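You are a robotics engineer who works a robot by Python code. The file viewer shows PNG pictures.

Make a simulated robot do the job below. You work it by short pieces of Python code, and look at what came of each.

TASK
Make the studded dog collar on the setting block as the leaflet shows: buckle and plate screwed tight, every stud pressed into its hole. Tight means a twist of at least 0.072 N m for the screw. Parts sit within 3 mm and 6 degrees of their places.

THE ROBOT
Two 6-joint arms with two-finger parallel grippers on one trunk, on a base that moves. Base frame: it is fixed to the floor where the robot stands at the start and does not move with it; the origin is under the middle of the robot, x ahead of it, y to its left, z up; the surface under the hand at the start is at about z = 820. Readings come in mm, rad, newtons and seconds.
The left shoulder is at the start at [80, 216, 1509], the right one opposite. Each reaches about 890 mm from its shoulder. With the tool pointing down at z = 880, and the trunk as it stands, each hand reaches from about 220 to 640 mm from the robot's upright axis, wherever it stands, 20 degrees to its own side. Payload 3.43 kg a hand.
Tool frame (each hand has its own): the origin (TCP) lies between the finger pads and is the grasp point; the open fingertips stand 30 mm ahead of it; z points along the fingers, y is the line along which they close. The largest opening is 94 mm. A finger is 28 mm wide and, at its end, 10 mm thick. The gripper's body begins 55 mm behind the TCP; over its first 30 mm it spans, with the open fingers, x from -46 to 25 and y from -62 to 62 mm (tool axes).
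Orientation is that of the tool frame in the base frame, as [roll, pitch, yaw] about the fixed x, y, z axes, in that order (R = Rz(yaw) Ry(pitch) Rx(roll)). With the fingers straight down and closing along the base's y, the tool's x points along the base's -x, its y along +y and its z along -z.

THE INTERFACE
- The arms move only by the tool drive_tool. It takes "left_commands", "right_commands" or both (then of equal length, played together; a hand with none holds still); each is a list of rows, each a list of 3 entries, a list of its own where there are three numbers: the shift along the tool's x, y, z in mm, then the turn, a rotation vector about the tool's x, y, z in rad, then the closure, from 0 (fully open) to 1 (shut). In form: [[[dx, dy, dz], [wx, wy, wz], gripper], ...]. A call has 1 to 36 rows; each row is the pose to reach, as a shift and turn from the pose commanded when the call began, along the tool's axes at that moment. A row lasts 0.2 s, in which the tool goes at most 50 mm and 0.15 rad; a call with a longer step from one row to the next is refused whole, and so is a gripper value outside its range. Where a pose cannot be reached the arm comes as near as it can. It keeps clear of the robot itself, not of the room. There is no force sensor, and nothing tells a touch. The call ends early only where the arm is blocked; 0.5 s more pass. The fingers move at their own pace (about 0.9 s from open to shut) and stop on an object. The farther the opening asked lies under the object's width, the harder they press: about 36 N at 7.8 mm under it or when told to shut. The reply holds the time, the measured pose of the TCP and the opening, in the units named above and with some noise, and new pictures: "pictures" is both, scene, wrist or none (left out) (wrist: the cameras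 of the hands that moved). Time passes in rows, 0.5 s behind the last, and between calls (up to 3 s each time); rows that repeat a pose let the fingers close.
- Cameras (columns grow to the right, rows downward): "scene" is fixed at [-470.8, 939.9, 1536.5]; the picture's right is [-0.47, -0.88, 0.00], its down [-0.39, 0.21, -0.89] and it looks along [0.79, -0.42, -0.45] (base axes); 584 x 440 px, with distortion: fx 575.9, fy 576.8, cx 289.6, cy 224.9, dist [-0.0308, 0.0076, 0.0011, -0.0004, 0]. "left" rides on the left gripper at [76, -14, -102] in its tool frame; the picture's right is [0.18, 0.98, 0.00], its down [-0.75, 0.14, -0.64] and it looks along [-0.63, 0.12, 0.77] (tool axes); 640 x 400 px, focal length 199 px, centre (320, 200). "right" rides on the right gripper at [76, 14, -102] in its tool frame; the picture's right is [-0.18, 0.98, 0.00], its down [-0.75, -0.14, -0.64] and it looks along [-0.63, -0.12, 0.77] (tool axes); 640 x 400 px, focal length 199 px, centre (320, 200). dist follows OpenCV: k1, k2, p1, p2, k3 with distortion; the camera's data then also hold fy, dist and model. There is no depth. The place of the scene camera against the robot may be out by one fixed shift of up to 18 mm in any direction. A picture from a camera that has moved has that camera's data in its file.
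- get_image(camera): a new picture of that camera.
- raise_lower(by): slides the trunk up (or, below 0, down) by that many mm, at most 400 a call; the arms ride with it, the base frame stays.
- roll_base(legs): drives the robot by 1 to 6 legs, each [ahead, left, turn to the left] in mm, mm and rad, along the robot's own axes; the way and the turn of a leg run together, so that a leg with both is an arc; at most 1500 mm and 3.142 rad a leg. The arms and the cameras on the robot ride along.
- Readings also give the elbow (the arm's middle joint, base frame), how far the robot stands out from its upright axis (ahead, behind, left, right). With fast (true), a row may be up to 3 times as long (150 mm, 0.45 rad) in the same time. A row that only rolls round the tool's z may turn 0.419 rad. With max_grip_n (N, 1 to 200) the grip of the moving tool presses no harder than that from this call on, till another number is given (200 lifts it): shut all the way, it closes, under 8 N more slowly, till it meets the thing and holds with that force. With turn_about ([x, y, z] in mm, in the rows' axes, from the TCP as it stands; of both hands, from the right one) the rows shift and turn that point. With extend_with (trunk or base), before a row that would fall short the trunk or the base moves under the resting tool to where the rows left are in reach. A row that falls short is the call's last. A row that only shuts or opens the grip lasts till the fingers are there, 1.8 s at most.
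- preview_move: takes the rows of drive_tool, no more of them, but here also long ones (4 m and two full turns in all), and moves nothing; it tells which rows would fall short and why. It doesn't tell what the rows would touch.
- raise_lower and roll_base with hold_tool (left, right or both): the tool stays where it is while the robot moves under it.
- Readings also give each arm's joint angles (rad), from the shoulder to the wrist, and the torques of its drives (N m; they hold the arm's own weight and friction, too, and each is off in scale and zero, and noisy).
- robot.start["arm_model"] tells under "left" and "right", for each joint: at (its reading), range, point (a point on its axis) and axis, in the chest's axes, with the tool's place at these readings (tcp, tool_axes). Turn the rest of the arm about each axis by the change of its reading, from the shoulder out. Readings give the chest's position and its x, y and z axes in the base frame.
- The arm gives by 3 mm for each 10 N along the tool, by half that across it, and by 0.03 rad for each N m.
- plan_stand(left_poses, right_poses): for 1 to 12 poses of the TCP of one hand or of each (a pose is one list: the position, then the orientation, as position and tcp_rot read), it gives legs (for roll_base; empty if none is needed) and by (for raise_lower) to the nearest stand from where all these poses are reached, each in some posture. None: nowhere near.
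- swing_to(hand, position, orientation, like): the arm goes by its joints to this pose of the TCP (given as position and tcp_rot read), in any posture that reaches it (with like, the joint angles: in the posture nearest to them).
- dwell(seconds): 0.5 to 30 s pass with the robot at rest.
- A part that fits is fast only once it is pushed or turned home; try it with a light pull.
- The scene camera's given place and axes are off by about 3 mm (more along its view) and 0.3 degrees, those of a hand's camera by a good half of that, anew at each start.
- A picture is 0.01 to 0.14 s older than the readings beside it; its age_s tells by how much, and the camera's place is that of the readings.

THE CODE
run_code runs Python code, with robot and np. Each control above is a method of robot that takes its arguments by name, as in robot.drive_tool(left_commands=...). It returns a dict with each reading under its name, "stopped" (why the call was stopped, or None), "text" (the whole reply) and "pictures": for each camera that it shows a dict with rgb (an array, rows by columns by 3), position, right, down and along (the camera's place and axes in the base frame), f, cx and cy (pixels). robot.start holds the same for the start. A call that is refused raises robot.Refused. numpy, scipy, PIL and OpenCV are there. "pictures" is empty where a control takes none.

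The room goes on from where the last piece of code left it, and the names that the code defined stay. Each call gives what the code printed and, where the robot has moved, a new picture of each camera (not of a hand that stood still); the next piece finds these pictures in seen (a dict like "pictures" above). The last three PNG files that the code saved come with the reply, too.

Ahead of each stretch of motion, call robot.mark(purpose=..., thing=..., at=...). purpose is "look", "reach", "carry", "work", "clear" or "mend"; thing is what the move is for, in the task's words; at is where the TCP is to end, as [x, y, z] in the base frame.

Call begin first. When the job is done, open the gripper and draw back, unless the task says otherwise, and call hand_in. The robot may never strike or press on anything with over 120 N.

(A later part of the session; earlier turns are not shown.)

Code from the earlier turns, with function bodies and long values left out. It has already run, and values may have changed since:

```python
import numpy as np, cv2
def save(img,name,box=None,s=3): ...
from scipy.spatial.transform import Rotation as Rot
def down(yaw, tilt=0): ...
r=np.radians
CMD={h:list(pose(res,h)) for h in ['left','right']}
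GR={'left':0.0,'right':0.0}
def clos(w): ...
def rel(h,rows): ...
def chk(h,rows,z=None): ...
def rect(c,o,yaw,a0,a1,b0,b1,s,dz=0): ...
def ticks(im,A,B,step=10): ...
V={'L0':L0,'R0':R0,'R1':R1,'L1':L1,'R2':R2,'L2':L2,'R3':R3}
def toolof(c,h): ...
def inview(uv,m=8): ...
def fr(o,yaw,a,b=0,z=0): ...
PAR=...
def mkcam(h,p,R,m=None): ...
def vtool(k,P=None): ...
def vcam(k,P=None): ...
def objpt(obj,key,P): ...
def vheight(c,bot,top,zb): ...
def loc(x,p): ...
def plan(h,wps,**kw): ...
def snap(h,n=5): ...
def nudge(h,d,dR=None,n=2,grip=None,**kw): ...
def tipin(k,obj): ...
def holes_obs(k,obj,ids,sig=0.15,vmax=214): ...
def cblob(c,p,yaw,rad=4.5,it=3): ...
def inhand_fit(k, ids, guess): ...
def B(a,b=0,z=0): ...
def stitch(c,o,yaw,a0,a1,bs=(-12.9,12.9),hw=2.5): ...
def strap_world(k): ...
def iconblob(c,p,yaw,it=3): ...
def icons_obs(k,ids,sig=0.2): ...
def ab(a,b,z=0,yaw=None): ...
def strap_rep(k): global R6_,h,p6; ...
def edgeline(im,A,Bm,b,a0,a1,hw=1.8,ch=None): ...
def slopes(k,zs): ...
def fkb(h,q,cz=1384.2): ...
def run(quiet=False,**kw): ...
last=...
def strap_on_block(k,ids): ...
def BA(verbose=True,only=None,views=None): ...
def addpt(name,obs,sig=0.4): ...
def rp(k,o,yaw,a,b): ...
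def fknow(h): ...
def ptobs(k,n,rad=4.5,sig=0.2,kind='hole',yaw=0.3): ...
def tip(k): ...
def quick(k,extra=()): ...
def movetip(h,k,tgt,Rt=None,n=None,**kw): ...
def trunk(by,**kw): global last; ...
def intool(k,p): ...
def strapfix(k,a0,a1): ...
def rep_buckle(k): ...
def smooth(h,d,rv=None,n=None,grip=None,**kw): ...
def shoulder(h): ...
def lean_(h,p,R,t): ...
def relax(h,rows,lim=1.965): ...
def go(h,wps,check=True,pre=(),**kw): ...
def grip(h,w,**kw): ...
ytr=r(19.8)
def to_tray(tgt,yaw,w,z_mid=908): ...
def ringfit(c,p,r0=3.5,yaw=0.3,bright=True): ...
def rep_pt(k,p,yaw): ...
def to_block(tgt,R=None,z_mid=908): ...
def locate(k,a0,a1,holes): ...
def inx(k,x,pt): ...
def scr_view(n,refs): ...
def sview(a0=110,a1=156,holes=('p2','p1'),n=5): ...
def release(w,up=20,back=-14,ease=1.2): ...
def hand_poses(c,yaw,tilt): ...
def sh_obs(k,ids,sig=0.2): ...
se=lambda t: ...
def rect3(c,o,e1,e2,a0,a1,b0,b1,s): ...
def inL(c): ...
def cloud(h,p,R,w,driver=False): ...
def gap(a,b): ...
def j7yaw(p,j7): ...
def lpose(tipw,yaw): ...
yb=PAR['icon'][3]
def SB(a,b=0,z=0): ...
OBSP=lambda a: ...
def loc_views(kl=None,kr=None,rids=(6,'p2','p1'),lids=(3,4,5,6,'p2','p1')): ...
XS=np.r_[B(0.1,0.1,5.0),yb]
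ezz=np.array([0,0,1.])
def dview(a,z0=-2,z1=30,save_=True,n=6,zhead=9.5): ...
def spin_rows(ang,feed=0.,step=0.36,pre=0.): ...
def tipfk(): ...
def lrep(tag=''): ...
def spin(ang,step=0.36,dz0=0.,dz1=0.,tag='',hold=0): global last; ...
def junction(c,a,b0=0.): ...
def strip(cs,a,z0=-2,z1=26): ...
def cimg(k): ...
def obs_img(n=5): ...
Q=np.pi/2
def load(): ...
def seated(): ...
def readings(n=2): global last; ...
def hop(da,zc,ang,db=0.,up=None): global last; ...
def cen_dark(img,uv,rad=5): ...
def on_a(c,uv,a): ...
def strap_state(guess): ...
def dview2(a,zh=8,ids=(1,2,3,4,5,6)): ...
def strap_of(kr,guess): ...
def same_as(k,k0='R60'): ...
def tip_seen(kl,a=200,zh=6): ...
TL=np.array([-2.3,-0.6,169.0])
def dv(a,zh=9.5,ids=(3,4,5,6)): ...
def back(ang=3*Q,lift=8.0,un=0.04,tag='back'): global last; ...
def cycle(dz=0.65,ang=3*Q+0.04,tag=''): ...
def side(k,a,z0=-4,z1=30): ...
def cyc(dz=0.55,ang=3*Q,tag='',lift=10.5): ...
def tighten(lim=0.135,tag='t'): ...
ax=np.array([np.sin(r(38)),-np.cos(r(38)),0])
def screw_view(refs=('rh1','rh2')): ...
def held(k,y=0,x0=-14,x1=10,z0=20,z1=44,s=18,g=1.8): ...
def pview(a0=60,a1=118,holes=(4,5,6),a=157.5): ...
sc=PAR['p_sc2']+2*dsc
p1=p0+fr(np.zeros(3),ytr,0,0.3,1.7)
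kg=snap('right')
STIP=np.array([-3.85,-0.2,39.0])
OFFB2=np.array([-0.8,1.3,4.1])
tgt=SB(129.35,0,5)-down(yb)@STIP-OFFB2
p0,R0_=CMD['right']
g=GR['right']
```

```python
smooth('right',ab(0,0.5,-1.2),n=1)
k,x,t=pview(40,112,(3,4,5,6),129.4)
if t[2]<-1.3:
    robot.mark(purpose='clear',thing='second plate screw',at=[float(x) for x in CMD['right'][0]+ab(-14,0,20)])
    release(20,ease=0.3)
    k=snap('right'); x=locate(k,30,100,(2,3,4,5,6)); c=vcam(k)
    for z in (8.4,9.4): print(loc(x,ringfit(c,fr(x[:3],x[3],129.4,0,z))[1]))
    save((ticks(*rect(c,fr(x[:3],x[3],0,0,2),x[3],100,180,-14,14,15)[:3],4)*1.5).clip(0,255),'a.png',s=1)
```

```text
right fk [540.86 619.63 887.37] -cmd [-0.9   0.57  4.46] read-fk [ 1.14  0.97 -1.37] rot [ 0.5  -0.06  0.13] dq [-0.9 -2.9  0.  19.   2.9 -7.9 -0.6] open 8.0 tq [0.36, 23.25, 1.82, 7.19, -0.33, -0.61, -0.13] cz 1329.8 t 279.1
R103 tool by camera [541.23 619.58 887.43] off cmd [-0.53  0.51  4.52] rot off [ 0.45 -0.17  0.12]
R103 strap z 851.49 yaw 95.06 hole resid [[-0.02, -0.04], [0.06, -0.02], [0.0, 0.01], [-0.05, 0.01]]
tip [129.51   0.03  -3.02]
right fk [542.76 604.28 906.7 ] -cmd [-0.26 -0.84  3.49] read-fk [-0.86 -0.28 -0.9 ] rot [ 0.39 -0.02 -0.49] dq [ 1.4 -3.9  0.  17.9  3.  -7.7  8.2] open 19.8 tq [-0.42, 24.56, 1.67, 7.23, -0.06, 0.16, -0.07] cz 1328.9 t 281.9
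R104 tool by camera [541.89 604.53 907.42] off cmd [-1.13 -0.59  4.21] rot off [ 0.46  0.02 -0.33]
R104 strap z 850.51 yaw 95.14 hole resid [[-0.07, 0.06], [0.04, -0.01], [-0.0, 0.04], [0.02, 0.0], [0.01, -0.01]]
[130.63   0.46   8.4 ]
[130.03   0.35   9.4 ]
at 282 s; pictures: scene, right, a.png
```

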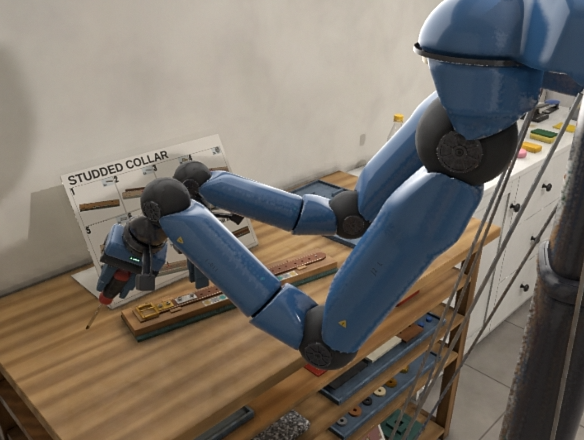

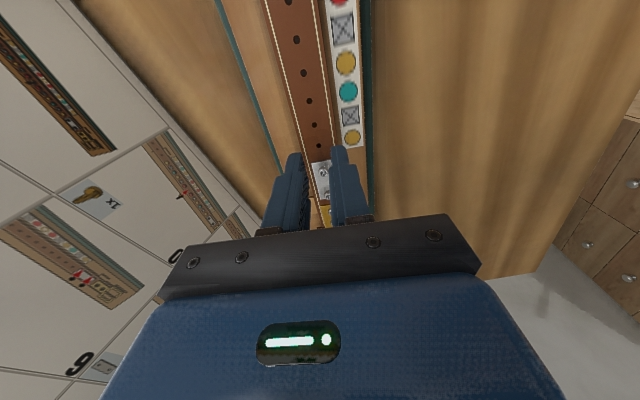

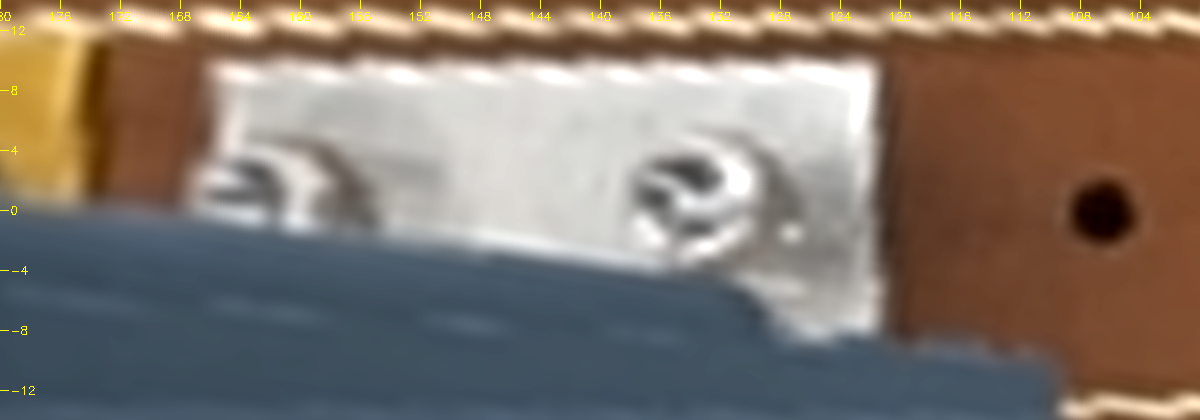

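```python
robot.mark(purpose='reach',thing='plate screw',at=[float(x) for x in SB(158.5,0,182)])
trunk(96)
tipw=SB(158.5,-0.1,12.2)
yfin=j7yaw(tipw,2.85); print(np.degrees(yfin))
# yaw of the parked hand
Rv=Rot.from_rotvec(-ax*r(35)).as_matrix()@CMD['left'][1]; y0=np.arctan2(-Rv[1,0],-Rv[0,0]); print(np.degrees(y0), last['left_joint angles'])
ymid=y0+1.55
pm,Rm=lpose(tipw,ymid)
pv,Rv_=lpose(tipw+ab(20,-4,30),ymid-0.35)
rowsL=relax('left',plan('left',[(pv,Rv_,None),(pm,Rm,None)],w=0.7))
rowsR=relax('right',plan('right',[(OBSP(126)[0],OBSP(126)[1],clos(94))]))
n=max(len(rowsL),len(rowsR)); rl=rowsL+[rowsL[-1]]*(n-len(rowsL)); rr_=rowsR+[rowsR[-1]]*(n-len(rowsR))
print(len(rowsL),len(rowsR),robot.preview_move(left_commands=rel('left',rl),right_commands=rel('right',rr_))['text'])
print([round(gap(cloud('left',a[0],a[1],30,True),cloud('right',b[0],b[1],94))) for a,b in zip(rl,rr_)])
print([np.round(loc(XS,p+R@TL),0).tolist() for p,R,g in rowsL]); print(chk('left',rowsL)[-1])
cr=cloud('right',*OBSP(126),94)
print('gap p2',min(gap(cloud('left',*lpose(SB(130.5,0,2),x),30,True),cr) for x in np.arange(0,6.28,0.2)))
```

```text
chest [95.3, 236.4, 1423.5] expected 1425.2 None
left fk-cmd [ 0.91 -1.26  1.22] read-cmd [ 2.9 -1.7 -0.7]
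right fk-cmd [-0.62  0.8   4.67] read-cmd [-0.22  0.58  2.49]
184.53214423157178
-19.531015053829982 [-0.061, 0.335, 0.0, 1.927, 0.014, -1.653, -1.025]
lean [0, 0, 0, 0, 0, 0, 0, 0, 1, 2, 1, 0, 0, 0]
14 10 every row is in reach
[68, 68, 64, 67, 78, 84, 87, 95, 100, 96, 81, 71, 59, 55]
[[353.0, -17.0, 109.0], [343.0, -17.0, 102.0], [329.0, -17.0, 93.0], [313.0, -17.0, 84.0], [296.0, -17.0, 76.0], [277.0, -17.0, 68.0], [257.0, -16.0, 61.0], [236.0, -13.0, 55.0], [215.0, -8.0, 50.0], [193.0, -0.0, 45.0], [176.0, -0.0, 36.0], [167.0, -1.0, 24.0], [161.0, -1.0, 15.0], [159.0, -0.0, 12.0]]
(0.0, np.float64(-1.92), np.float64(0.84), np.float64(1.24))
gap p2 29.55404122560523
at 284 s; pictures: scene, right, left
```

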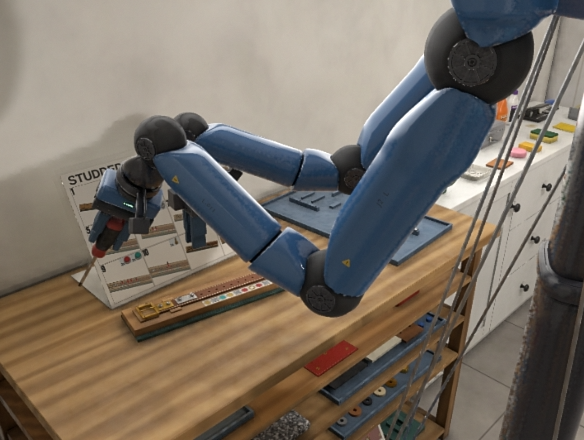

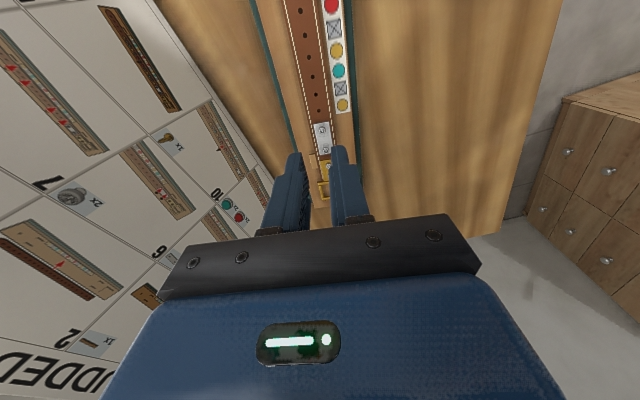

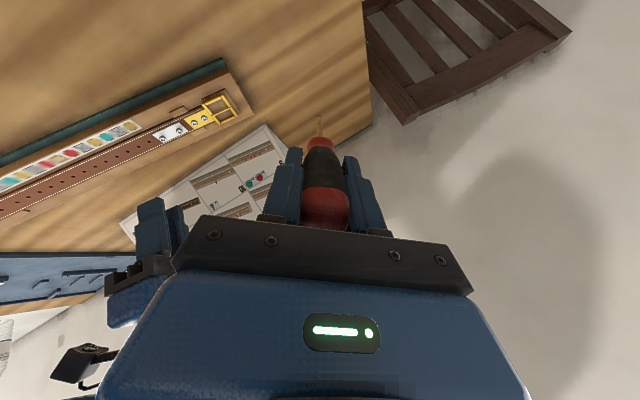

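```python
print(chk('left',[(*lpose(SB(130.5,0,z),ymid),0) for z in (0,14)]), robot.start['arm_model']['left'][5]['range'] if isinstance(robot.start['arm_model']['left'],list) else robot.start['arm_model']['left'].keys())
cr=cloud('right',*OBSP(126),20)
print('gap p2',min(gap(cloud('left',*lpose(SB(130.5,0,2),x),30,True),cr) for x in np.arange(0,6.28,0.2)))
rr_=[(p,R,GR['right']) for p,R,g in rr_]
run(left=rl,right=rr_)
spin(-(2.85-last['left_joint angles'][6]),step=0.415,tag='wind')
def dv(a,zh=9.0,ids=(3,4,5,6),rids=(3,4,5,6)):
    kl=snap('left',6); kr=snap('right',6)
    icons_obs(kl,[i for i in ids],0.25); quick(kl); sh_obs(kr,rids,0.2); quick(kr); cl,cr=vcam(kl),vcam(kr)
    im1=ticks(*rect3(cr,fr(XS[:3],yb,a),ab(0,1),ezz,-12,12,-4,36,20)[:3],2)
    im2=ticks(*rect(cl,fr(XS[:3],yb,a,0,zh),yb,-16,22,-20,20,20)[:3],2)
    save((np.hstack([im1,im2])*1.2).clip(0,255),'a.png',s=1); print('model tip',inx(kl,XS,TL),'fk',tipfk(),'cam',loc(XS,cl['position']),PAR['v_'+kl][:3],PAR['v_'+kr][:3]); return kl,kr
kl,kr=dv(157.4)
```

```text
[(0.0, np.float64(-1.9), np.float64(0.89), np.float64(1.26)), (0.0, np.float64(-1.94), np.float64(0.89), np.float64(1.28))] dict_keys(['at', 'range', 'point', 'axis', 'slides', 'tcp', 'tool_axes'])
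gap p2 22.588590365849118
left fk [ 538.03  651.3  1032.93] -cmd [ 1.9  -0.85  1.12] read-fk [ 0.87 -0.   -1.93] rot [-0.07  0.21  0.09] dq [ -2.7   7.9   0.  -10.8  -0.2  -0.9   4.2] open 29.6 tq [-1.03, 13.46, 0.32, 6.11, -0.09, -0.06, 0.01] cz 1423.6 t 286.8
right fk [537.43 562.58 942.43] -cmd [-0.55  1.33  3.81] read-fk [ 0.57  0.92 -1.23] rot [ 0.06 -0.1  -0.39] dq [-5.5 -1.5  0.  13.3 -8.8  1.1 17. ] open 19.8 tq [-0.32, 16.01, 1.35, 7.92, 0.92, 0.95, -0.09] cz 1423.6 t 286.8
wind J7 2.845 lag -0.7 mrad tq7 0.07 tq2 13.6 tip [159.1    0.83  13.41] cmd [159.2  -0.2  12.2] t 288.6
L22 tool by camera [ 541.29  653.7  1032.35] off cmd [1.45 0.04 0.53] rot off [ 0.04 -0.18 -0.15]
R105 tool by camera [537.09 562.9  941.65] off cmd [-0.89  1.65  3.04] rot off [ 0.17 -0.09 -0.32]
model tip [158.39   1.21  12.84] fk [159.1    0.83  13.41] cam [170.68  81.03 287.82] [-0.48 -0.79  0.11] [0.14 0.84 0.73]
at 289 s; pictures: scene, right, left, a.png
```

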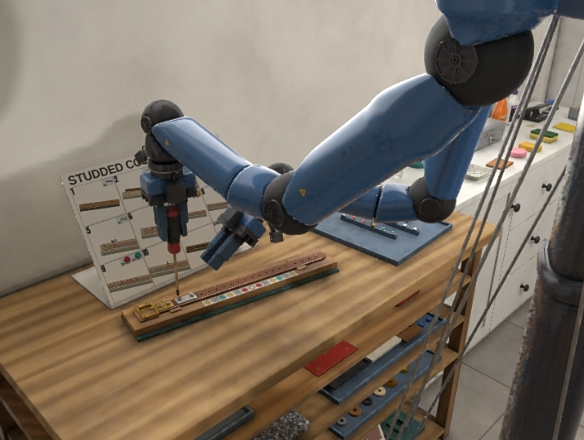

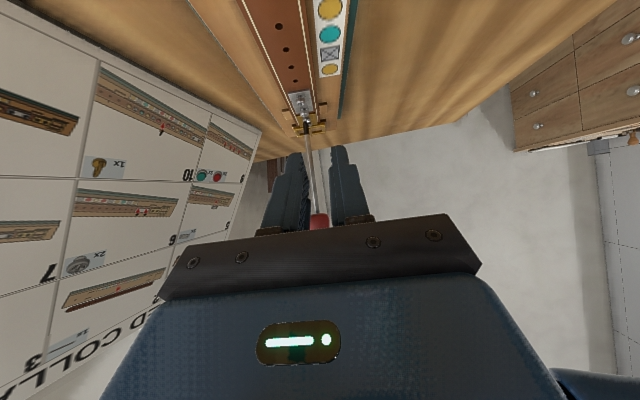

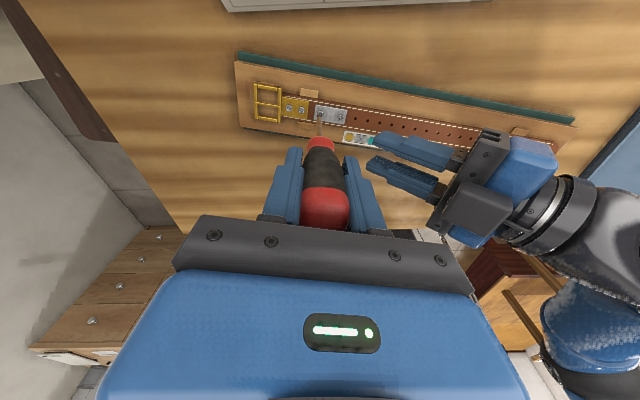

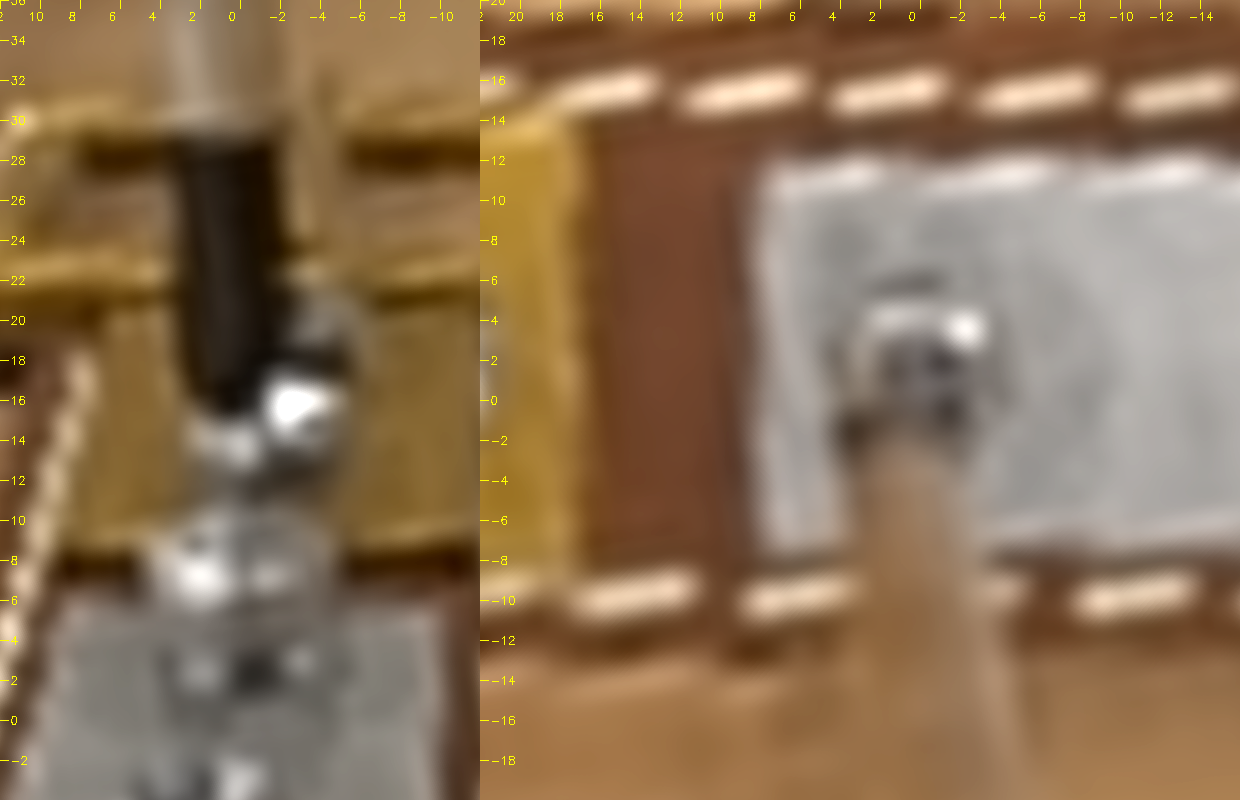

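```python
p0,R0_=CMD['left']; g=GR['left']
robot.mark(purpose='work',thing='plate screw',at=[float(x) for x in p0+ab(-1.3,-0.5,-11)])
run(left=[(p0+ab(-1.1,-0.4,-0.8),R0_,g),(p0+ab(-1.3,-0.5,-3.2),R0_,g),(p0+ab(-1.3,-0.5,-7),R0_,g),(p0+ab(-1.3,-0.5,-9.4),R0_,g)],quiet=True); lrep('in')
KR=kr
def look_scr(a,ks,zs=(-4,30)):
    kr=snap('right',6); same_as(kr,KR); save((np.hstack([side(k,a) for k in list(ks)+[kr]])*1.3).clip(0,255),'a.png',s=1); save((V[kr]['rgb'][20:160,240:380]*1.3).clip(0,255),'b.png',s=4); return kr
if tipfk()[2]<6.3:
    spin(5.74,dz0=2.2,step=0.38,tag='p1 stroke1')
k1=look_scr(157.4,[KR])
```

```text
in J7 2.847 lag -0.6 mrad tq7 -0.03 tq2 11.7 tip [156.7    0.71   6.18] cmd [157.9  -0.7   2.8] t 289.6
p1 stroke1 J7 -2.892 lag 2.6 mrad tq7 0.00 tq2 11.8 tip [156.45   0.02   3.94] cmd [157.9  -0.7   0.6] t 293.6
R106 tool by camera [536.79 562.51 942.03] off cmd [-1.19  1.25  3.41] rot off [ 0.2  -0.11 -0.32]
at 294 s; pictures: scene, left, a.png, b.png
```

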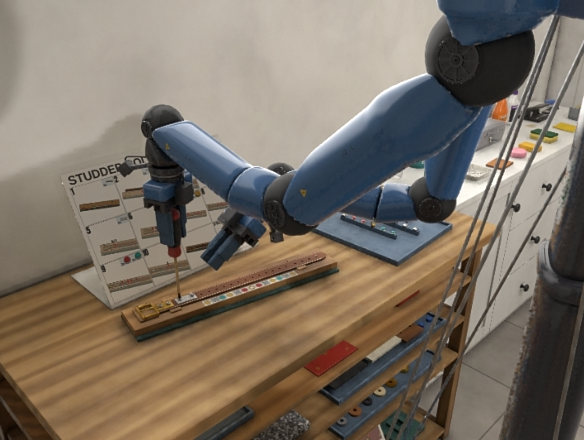

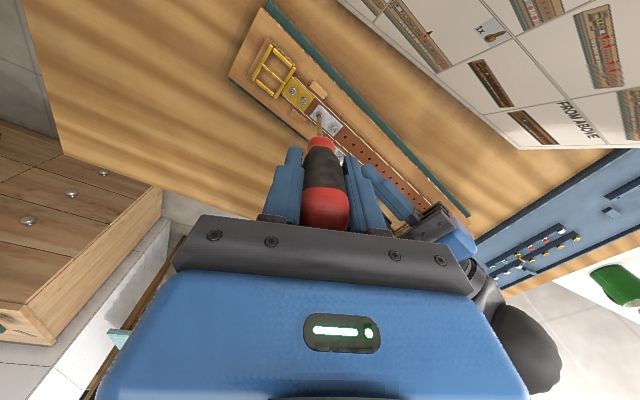

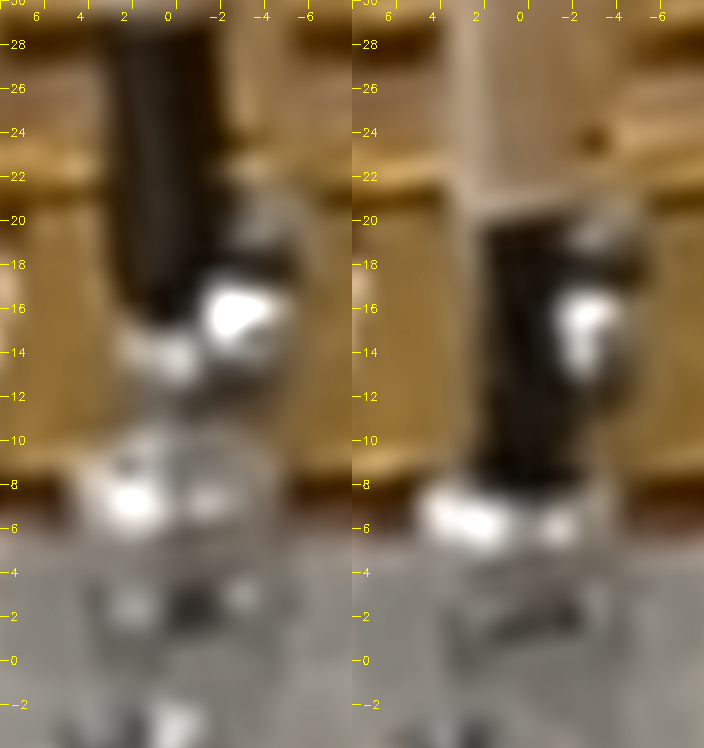

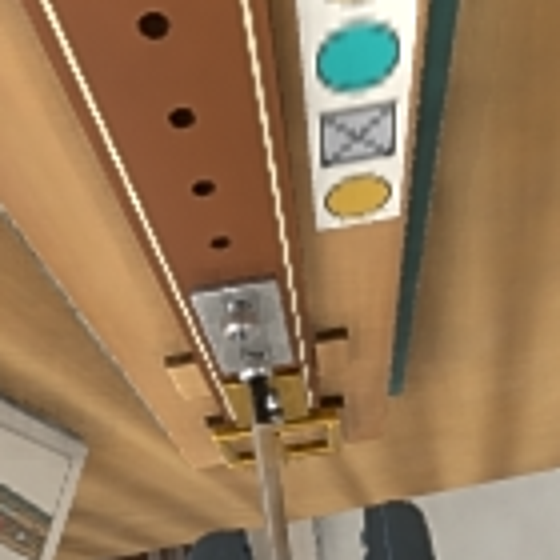

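```python
ks=[KR,k1]
for i in (2,3,4):
    ok=cyc(dz=0.65,tag='p1 stroke%d'%i,lift=10.5); ks.append(look_scr(157.4,ks))
    if not ok: break
```

```text
back J7 1.824 lag 1.9 mrad tq7 -0.01 tq2 11.6 tip [156.98   1.08   4.54] cmd [157.9  -0.7   0.6] t 297.3
p1 stroke2 J7 -2.885 lag 9.6 mrad tq7 0.01 tq2 10.9 tip [156.55   0.97   3.39] cmd [157.9   -0.7   -0.05] t 300.6
R107 tool by camera [536.59 562.41 942.13] off cmd [-1.39  1.15  3.52] rot off [ 0.21 -0.12 -0.32]
back J7 1.831 lag 8.9 mrad tq7 0.03 tq2 11.3 tip [156.8    0.7    3.41] cmd [157.9   -0.7   -0.05] t 304.4
p1 stroke3 J7 -2.885 lag 9.6 mrad tq7 0.03 tq2 11.7 tip [157.34   0.88   3.51] cmd [157.9  -0.7  -0.7] t 308.0
R108 tool by camera [537.05 563.41 943.06] off cmd [-0.93  2.16  4.45] rot off [ 0.13 -0.12 -0.39]
back J7 1.829 lag 6.9 mrad tq7 -0.01 tq2 11.6 tip [157.33   1.     3.06] cmd [157.9  -0.7  -0.7] t 311.8
p1 stroke4 J7 -2.890 lag 4.6 mrad tq7 -0.04 tq2 11.2 tip [157.25   0.5    2.36] cmd [157.9   -0.7   -1.35] t 315.2
R109 tool by camera [537.15 563.31 943.09] off cmd [-0.83  2.06  4.47] rot off [ 0.14 -0.11 -0.39]
at 315 s; pictures: scene, a.png, b.png
```

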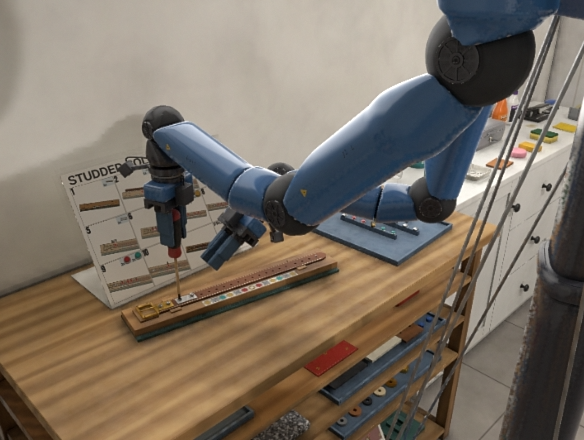

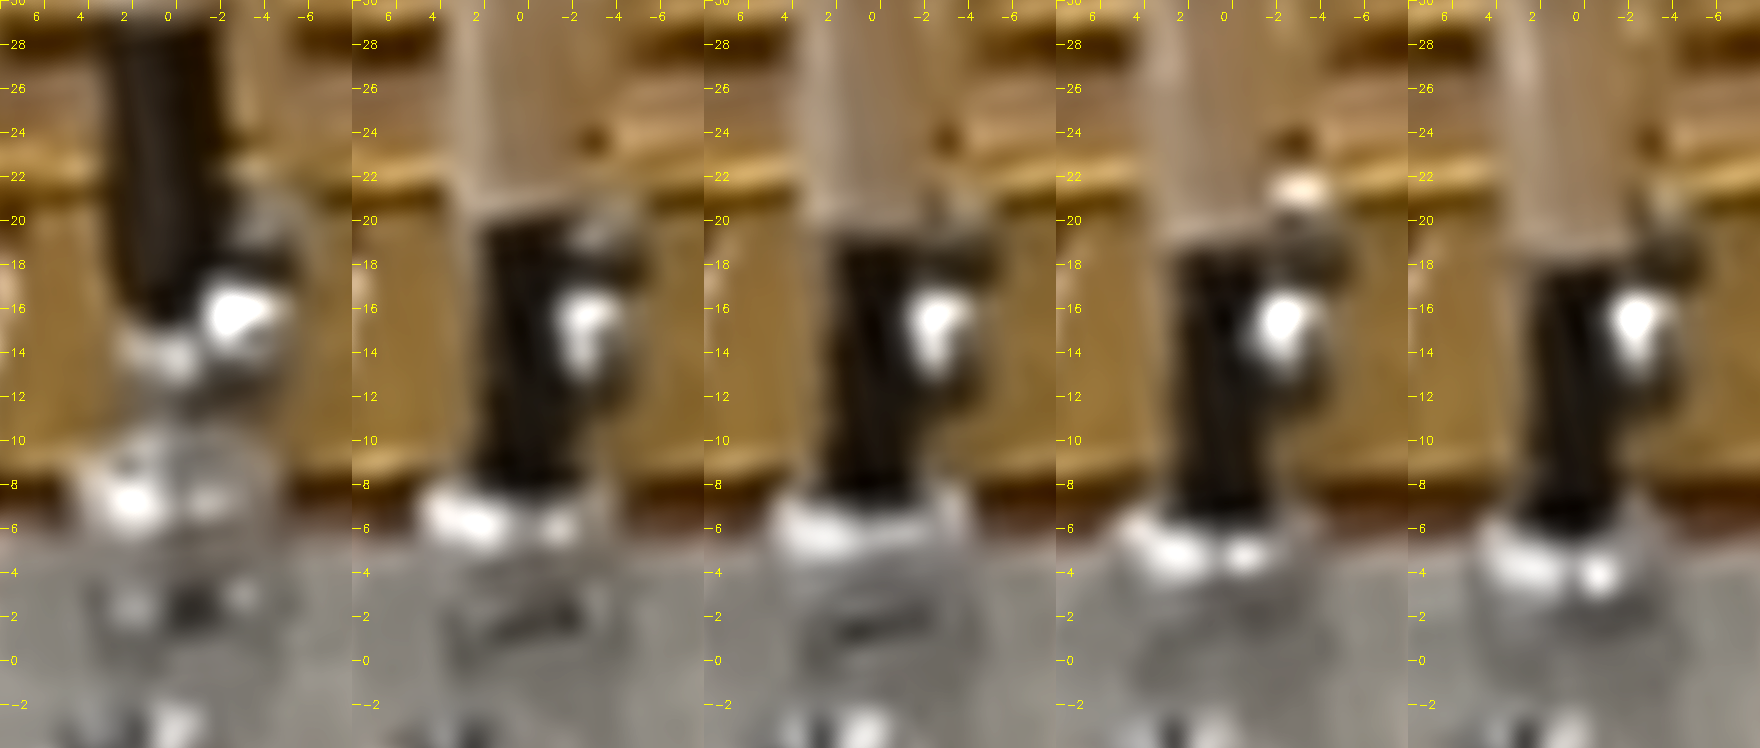

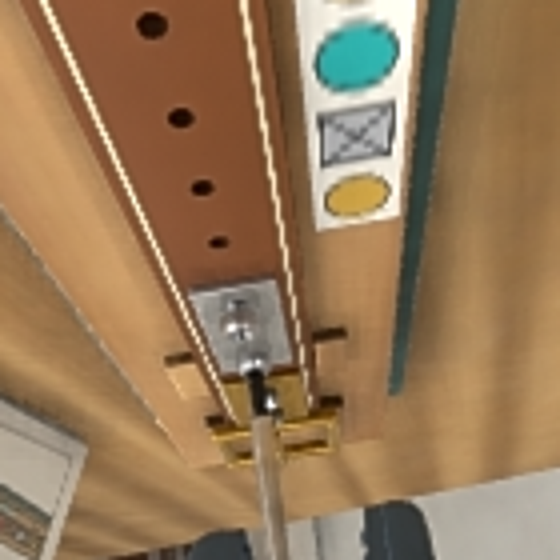

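```python
ok=cyc(dz=0.65,ang=3.1,tag='p1 stroke5a')
if ok: spin(3*Q-3.1,step=0.4,tag='5b')
ks.append(look_scr(157.4,ks[-2:])); print(load())
```

```text
back J7 1.822 lag -0.1 mrad tq7 0.05 tq2 10.9 tip [157.34   1.3    2.96] cmd [157.9   -0.7   -1.35] t 318.9
p1 stroke5a J7 -1.279 lag 7.5 mrad tq7 0.00 tq2 10.6 tip [157.65   0.16   1.92] cmd [157.9  -0.7  -2. ] t 321.4
5b J7 -2.892 lag 2.6 mrad tq7 0.05 tq2 11.1 tip [156.76   1.12   2.46] cmd [157.9  -0.7  -2. ] t 323.0
R110 tool by camera [537.25 563.51 942.96] off cmd [-0.73  2.26  4.34] rot off [ 0.13 -0.11 -0.39]
(-0.05, np.float64(2.564988932509671))
at 323 s; pictures: scene, a.png, b.png
```

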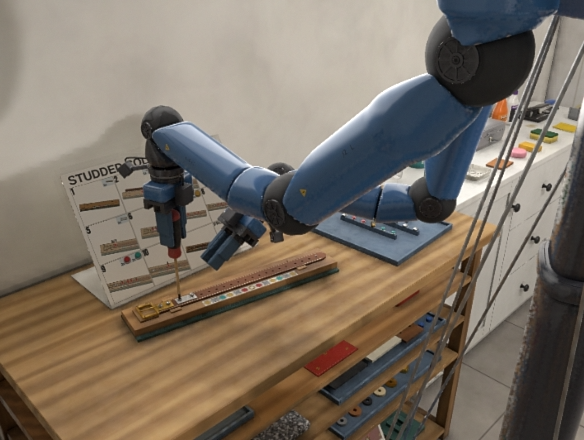

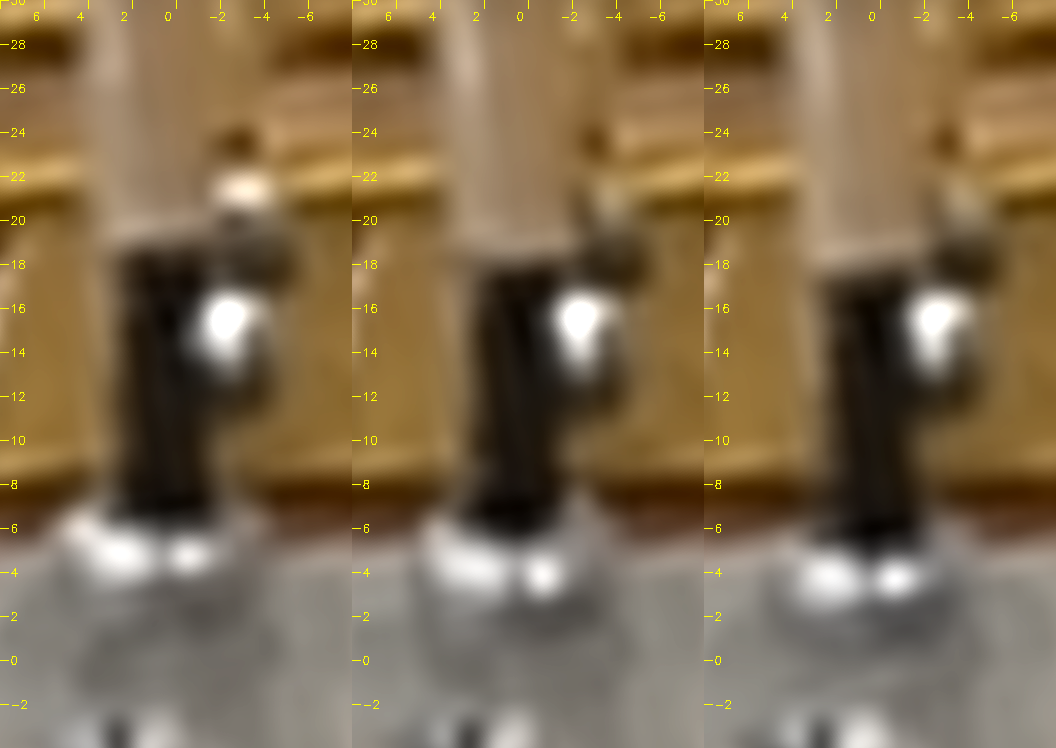

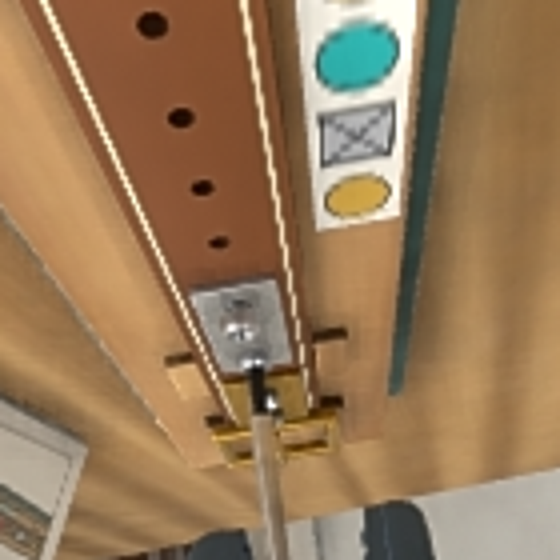

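```python
ok=cyc(dz=0.7,ang=1.9,tag='p1 stroke6')
tighten(0.14)
```

```text
back J7 1.829 lag 6.9 mrad tq7 -0.02 tq2 11.3 tip [157.05   0.51   2.17] cmd [157.9  -0.7  -2. ] t 326.8
p1 stroke6 J7 -0.075 lag 8.6 mrad tq7 -0.23 tq2 10.7 tip [158.29   0.55   2.12] cmd [157.9  -0.7  -2.7] t 328.7
(0.23, np.float64(8.629315377161939))
at 329 s; pictures: scene, left
```

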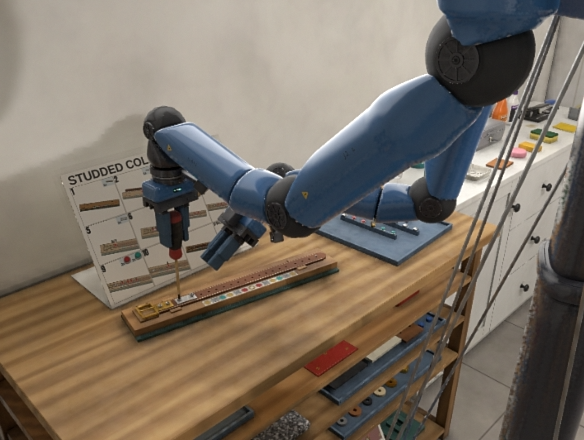

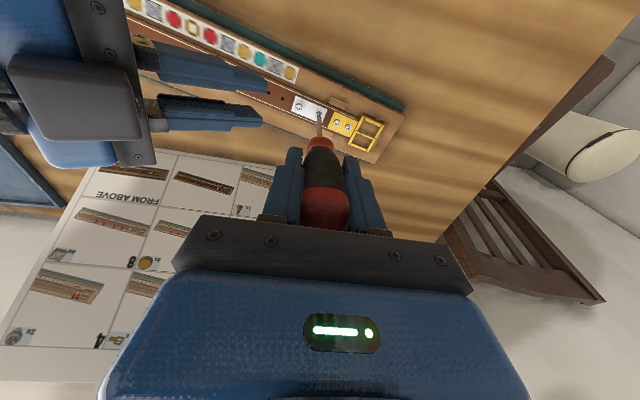

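```python
o=readings(1)
def leave(a,ks,name):
    robot.mark(purpose='clear',thing=name,at=[float(x) for x in CMD['left'][0]+[0,0,10]])
    spin(-0.05,dz1=-2.0,tag='unload')
    if abs(load()[0])<0.075:
        spin(0,dz0=-7.5,tag='lift'); return look_scr(a,ks)
if -o[0][0]>0.125: ks.append(leave(157.4,ks[-2:],'plate screw'))
```

```text
[(-0.14, -0.075)]
unload J7 -0.028 lag 5.4 mrad tq7 0.06 tq2 11.8 tip [157.65   0.25   2.43] cmd [157.9  -0.7  -0.7] t 330.1
lift J7 -0.030 lag 3.4 mrad tq7 0.02 tq2 13.1 tip [156.45   0.23   8.5 ] cmd [157.9  -0.7   6.8] t 330.8
R111 tool by camera [537.56 563.61 942.93] off cmd [-0.43  2.36  4.32] rot off [ 0.12 -0.09 -0.39]
at 331 s; pictures: scene, left, a.png, b.png
```

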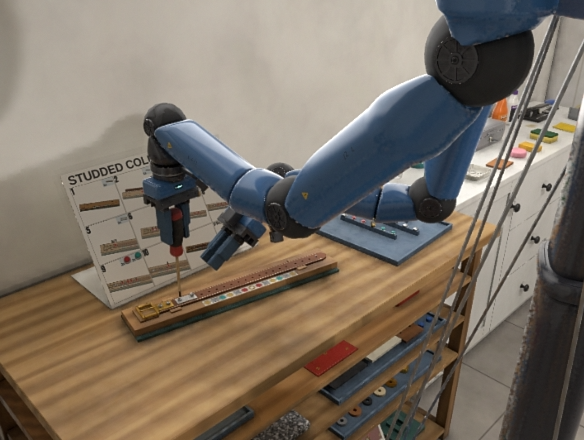

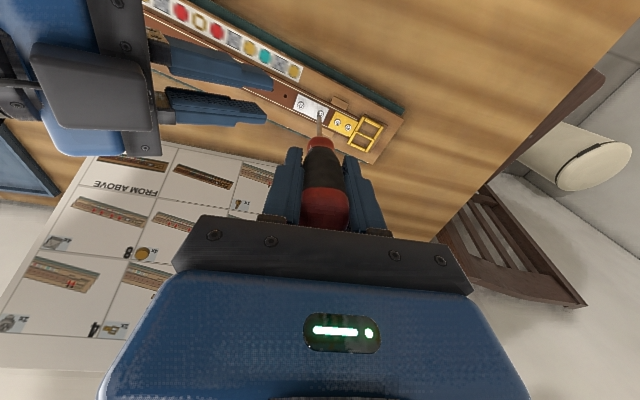

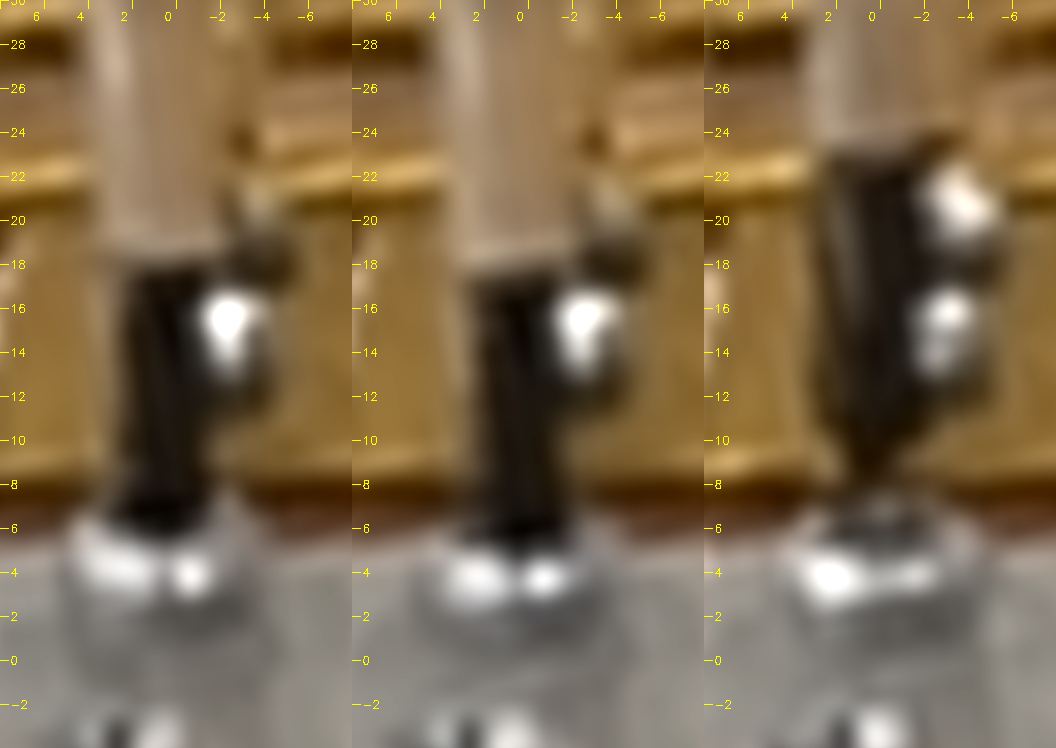

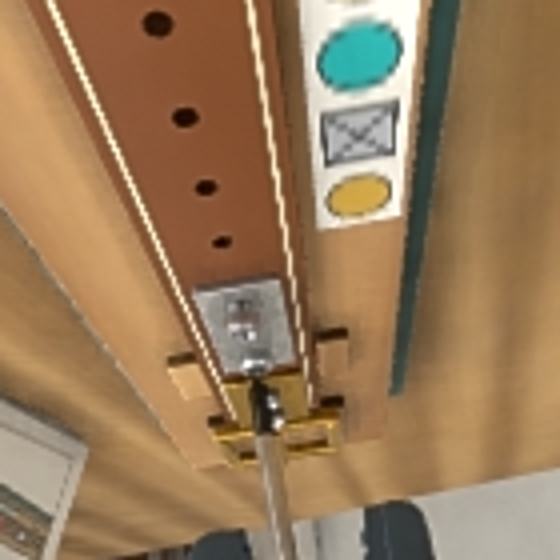

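```python
p0,R0_=CMD['left']
robot.mark(purpose='reach',thing='second plate screw',at=[float(x) for x in p0+ab(-28,0,5.4)])
hop(-27.6,12.0,-2.82,db=0.2,up=13)
kl,kr=dv(129.4,ids=(5,6))
```

```text
hop J7 2.841 lag 3.5 mrad tq7 -0.03 tq2 13.6 tip [129.7   -0.65  12.33] cmd [130.3  -0.5  12. ] t 333.8
L23 tool by camera [ 543.49  623.65 1031.32] off cmd [ 1.37 -1.06 -0.3 ] rot off [ 0.21 -0.1  -0.  ]
R112 tool by camera [538.62 564.01 942.21] off cmd [0.64 2.76 3.59] rot off [ 0.06 -0.12 -0.42]
model tip [129.86   0.47  11.74] fk [129.7   -0.65  12.33] cam [136.73  81.19 286.65] [-0.6   0.08  0.03] [-1.19 -0.09  0.24]
at 334 s; pictures: scene, left, a.png
```

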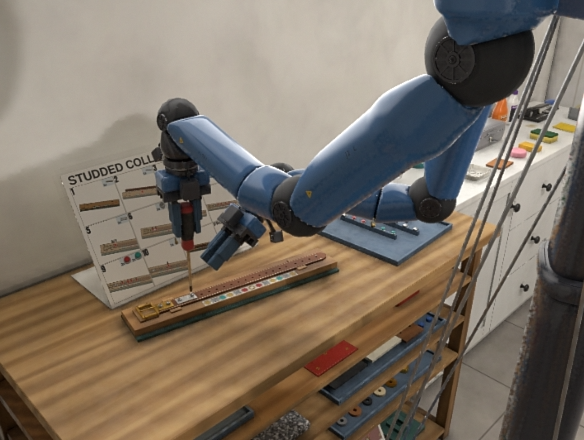

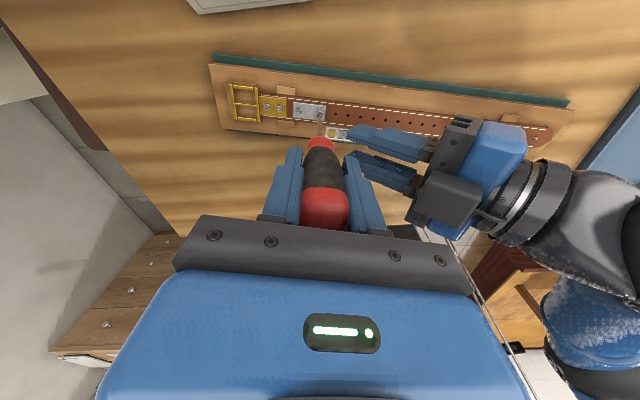

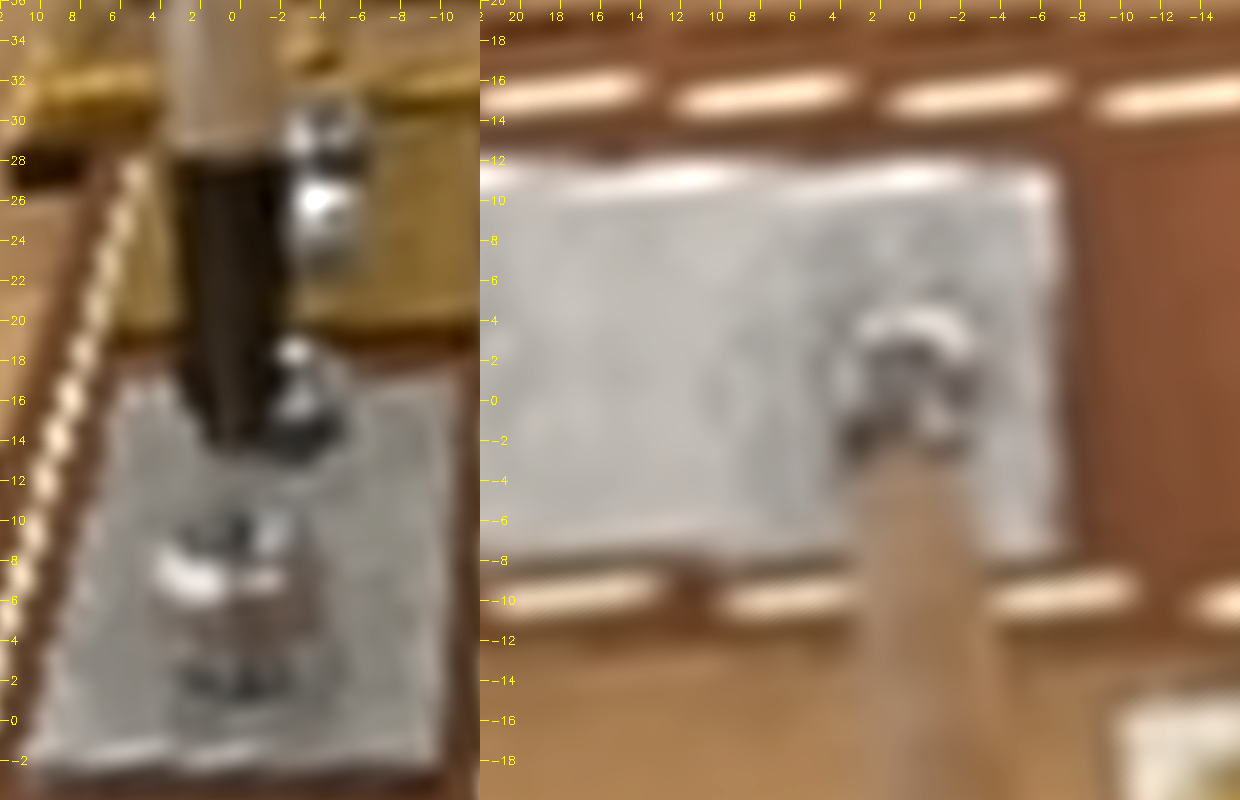

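```python
p0,R0_=CMD['left']; g=GR['left']; KR=kr
robot.mark(purpose='work',thing='second plate screw',at=[float(x) for x in p0+ab(-0.1,0,-11)])
smooth('left',ab(-0.1,0,-9.2),n=4,quiet=True); lrep('in')
ks=[KR]
if tipfk()[2]<6.4:
    spin(5.73,dz0=2.2,step=0.38,tag='p2 stroke1'); ks.append(look_scr(129.4,ks))
    if tipfk()[2]<5.2 and abs(load()[0])<0.08:
        for i in (2,3,4):
            ok=cyc(dz=0.65,tag='p2 stroke%d'%i,lift=10.5); ks.append(look_scr(129.4,ks))
            if not ok: break
```

```text
in J7 2.838 lag 0.3 mrad tq7 0.04 tq2 12.0 tip [128.05   0.31   5.22] cmd [130.2  -0.5   2.8] t 334.8
p2 stroke1 J7 -2.887 lag 7.6 mrad tq7 -0.01 tq2 11.1 tip [129.89   0.88   4.61] cmd [130.2  -0.5   0.6] t 338.8
R113 tool by camera [538.23 563.61 942.58] off cmd [0.25 2.36 3.96] rot off [ 0.09 -0.16 -0.42]
back J7 1.827 lag 4.9 mrad tq7 0.05 tq2 11.2 tip [129.68   0.61   4.69] cmd [130.2  -0.5   0.6] t 342.5
p2 stroke2 J7 -2.892 lag 2.6 mrad tq7 -0.03 tq2 11.8 tip [128.67   2.15   4.81] cmd [130.2   -0.5   -0.05] t 346.0
R114 tool by camera [537.2  563.12 943.63] off cmd [-0.78  1.86  5.01] rot off [ 0.12 -0.29 -0.45]
back J7 1.824 lag 1.9 mrad tq7 -0.01 tq2 10.8 tip [129.27  -0.19   2.98] cmd [130.2   -0.5   -0.05] t 349.8
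p2 stroke3 J7 -2.889 lag 5.6 mrad tq7 0.05 tq2 12.2 tip [129.21   0.77   3.66] cmd [130.2  -0.5  -0.7] t 353.2
R115 tool by camera [537.5  563.21 943.4 ] off cmd [-0.48  1.96  4.79] rot off [ 0.11 -0.27 -0.45]
back J7 1.826 lag 3.9 mrad tq7 0.06 tq2 11.2 tip [129.49  -0.41   2.47] cmd [130.2  -0.5  -0.7] t 357.0
p2 stroke4 J7 -2.889 lag 5.6 mrad tq7 -0.03 tq2 11.2 tip [129.69   1.26   3.05] cmd [130.2   -0.5   -1.35] t 360.6
R116 tool by camera [537.1  562.92 943.75] off cmd [-0.88  1.66  5.14] rot off [ 0.13 -0.29 -0.45]
at 361 s; pictures: scene, left, a.png, b.png
```

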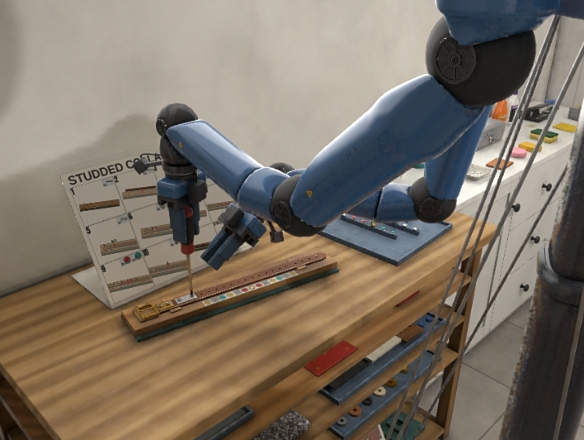

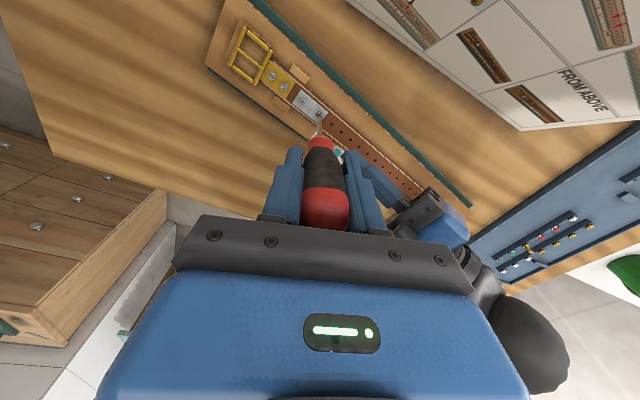

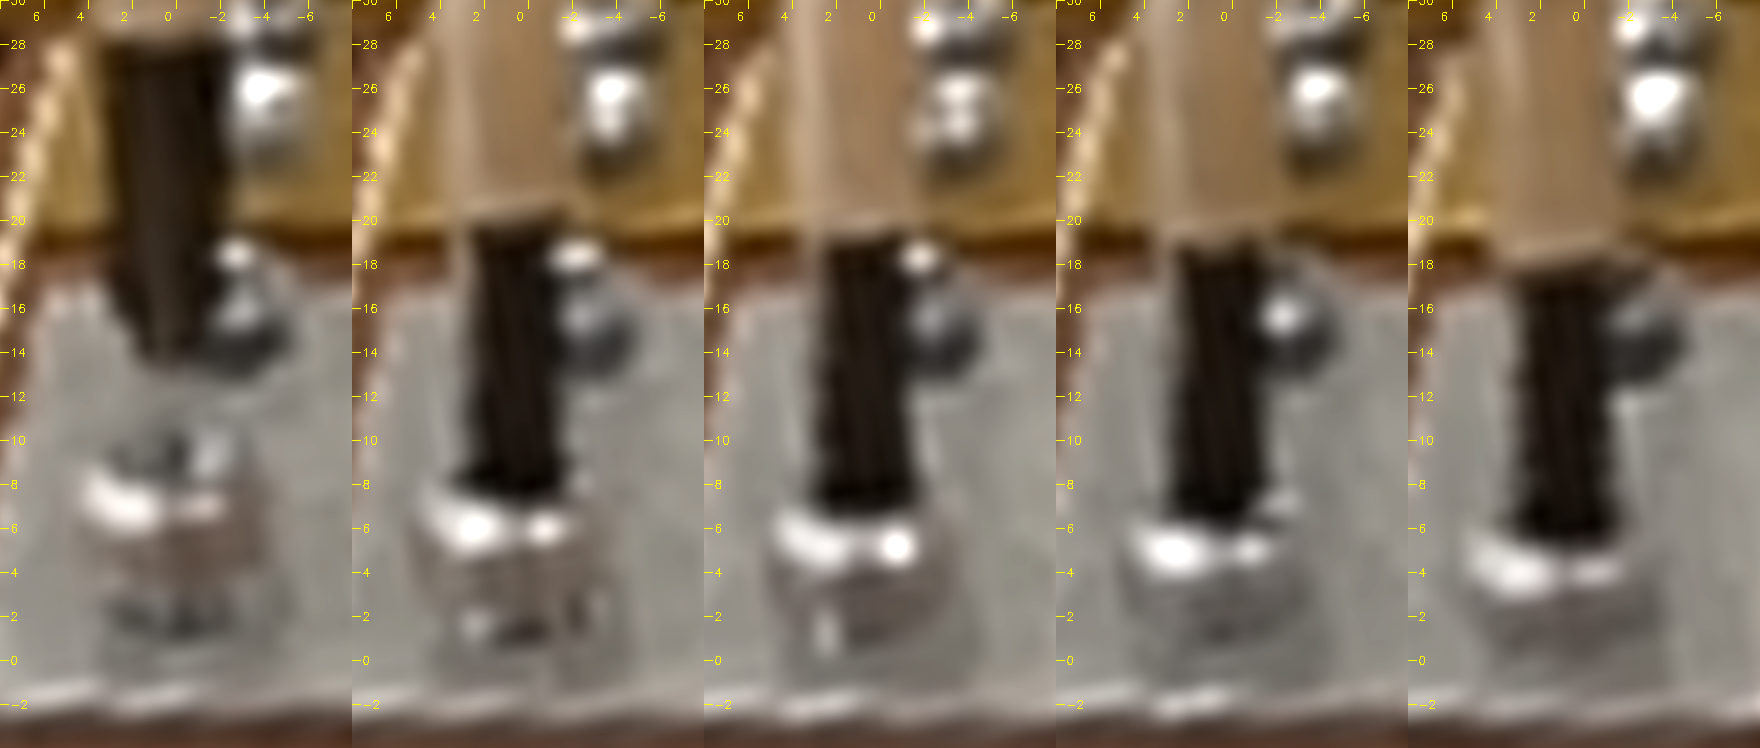

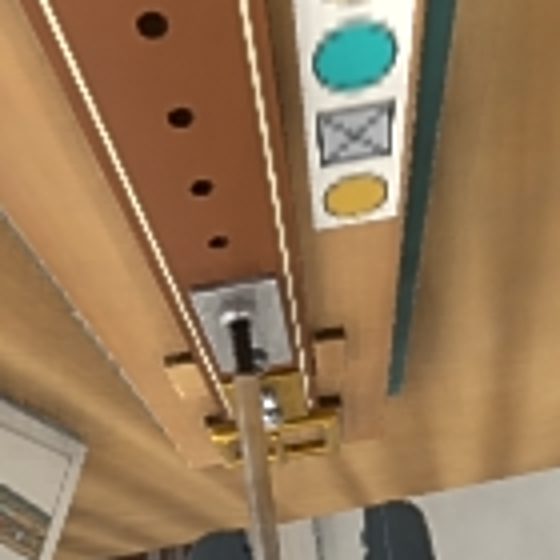

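```python
ok=cyc(dz=0.65,tag='p2 stroke5')
ks.append(look_scr(129.4,ks[-2:]))
if ok:
    ok=cyc(dz=0.7,ang=1.5,tag='p2 stroke6')
    tighten(0.145)
```

```text
back J7 1.826 lag 3.9 mrad tq7 0.01 tq2 10.9 tip [128.68   1.09   2.96] cmd [130.2   -0.5   -1.35] t 364.4
p2 stroke5 J7 -2.887 lag 7.6 mrad tq7 -0.06 tq2 10.6 tip [129.03   0.65   2.35] cmd [130.2  -0.5  -2. ] t 367.9
R117 tool by camera [537.4  563.02 943.53] off cmd [-0.58  1.76  4.92] rot off [ 0.12 -0.27 -0.45]
at 368 s; pictures: scene, a.png, b.png
```

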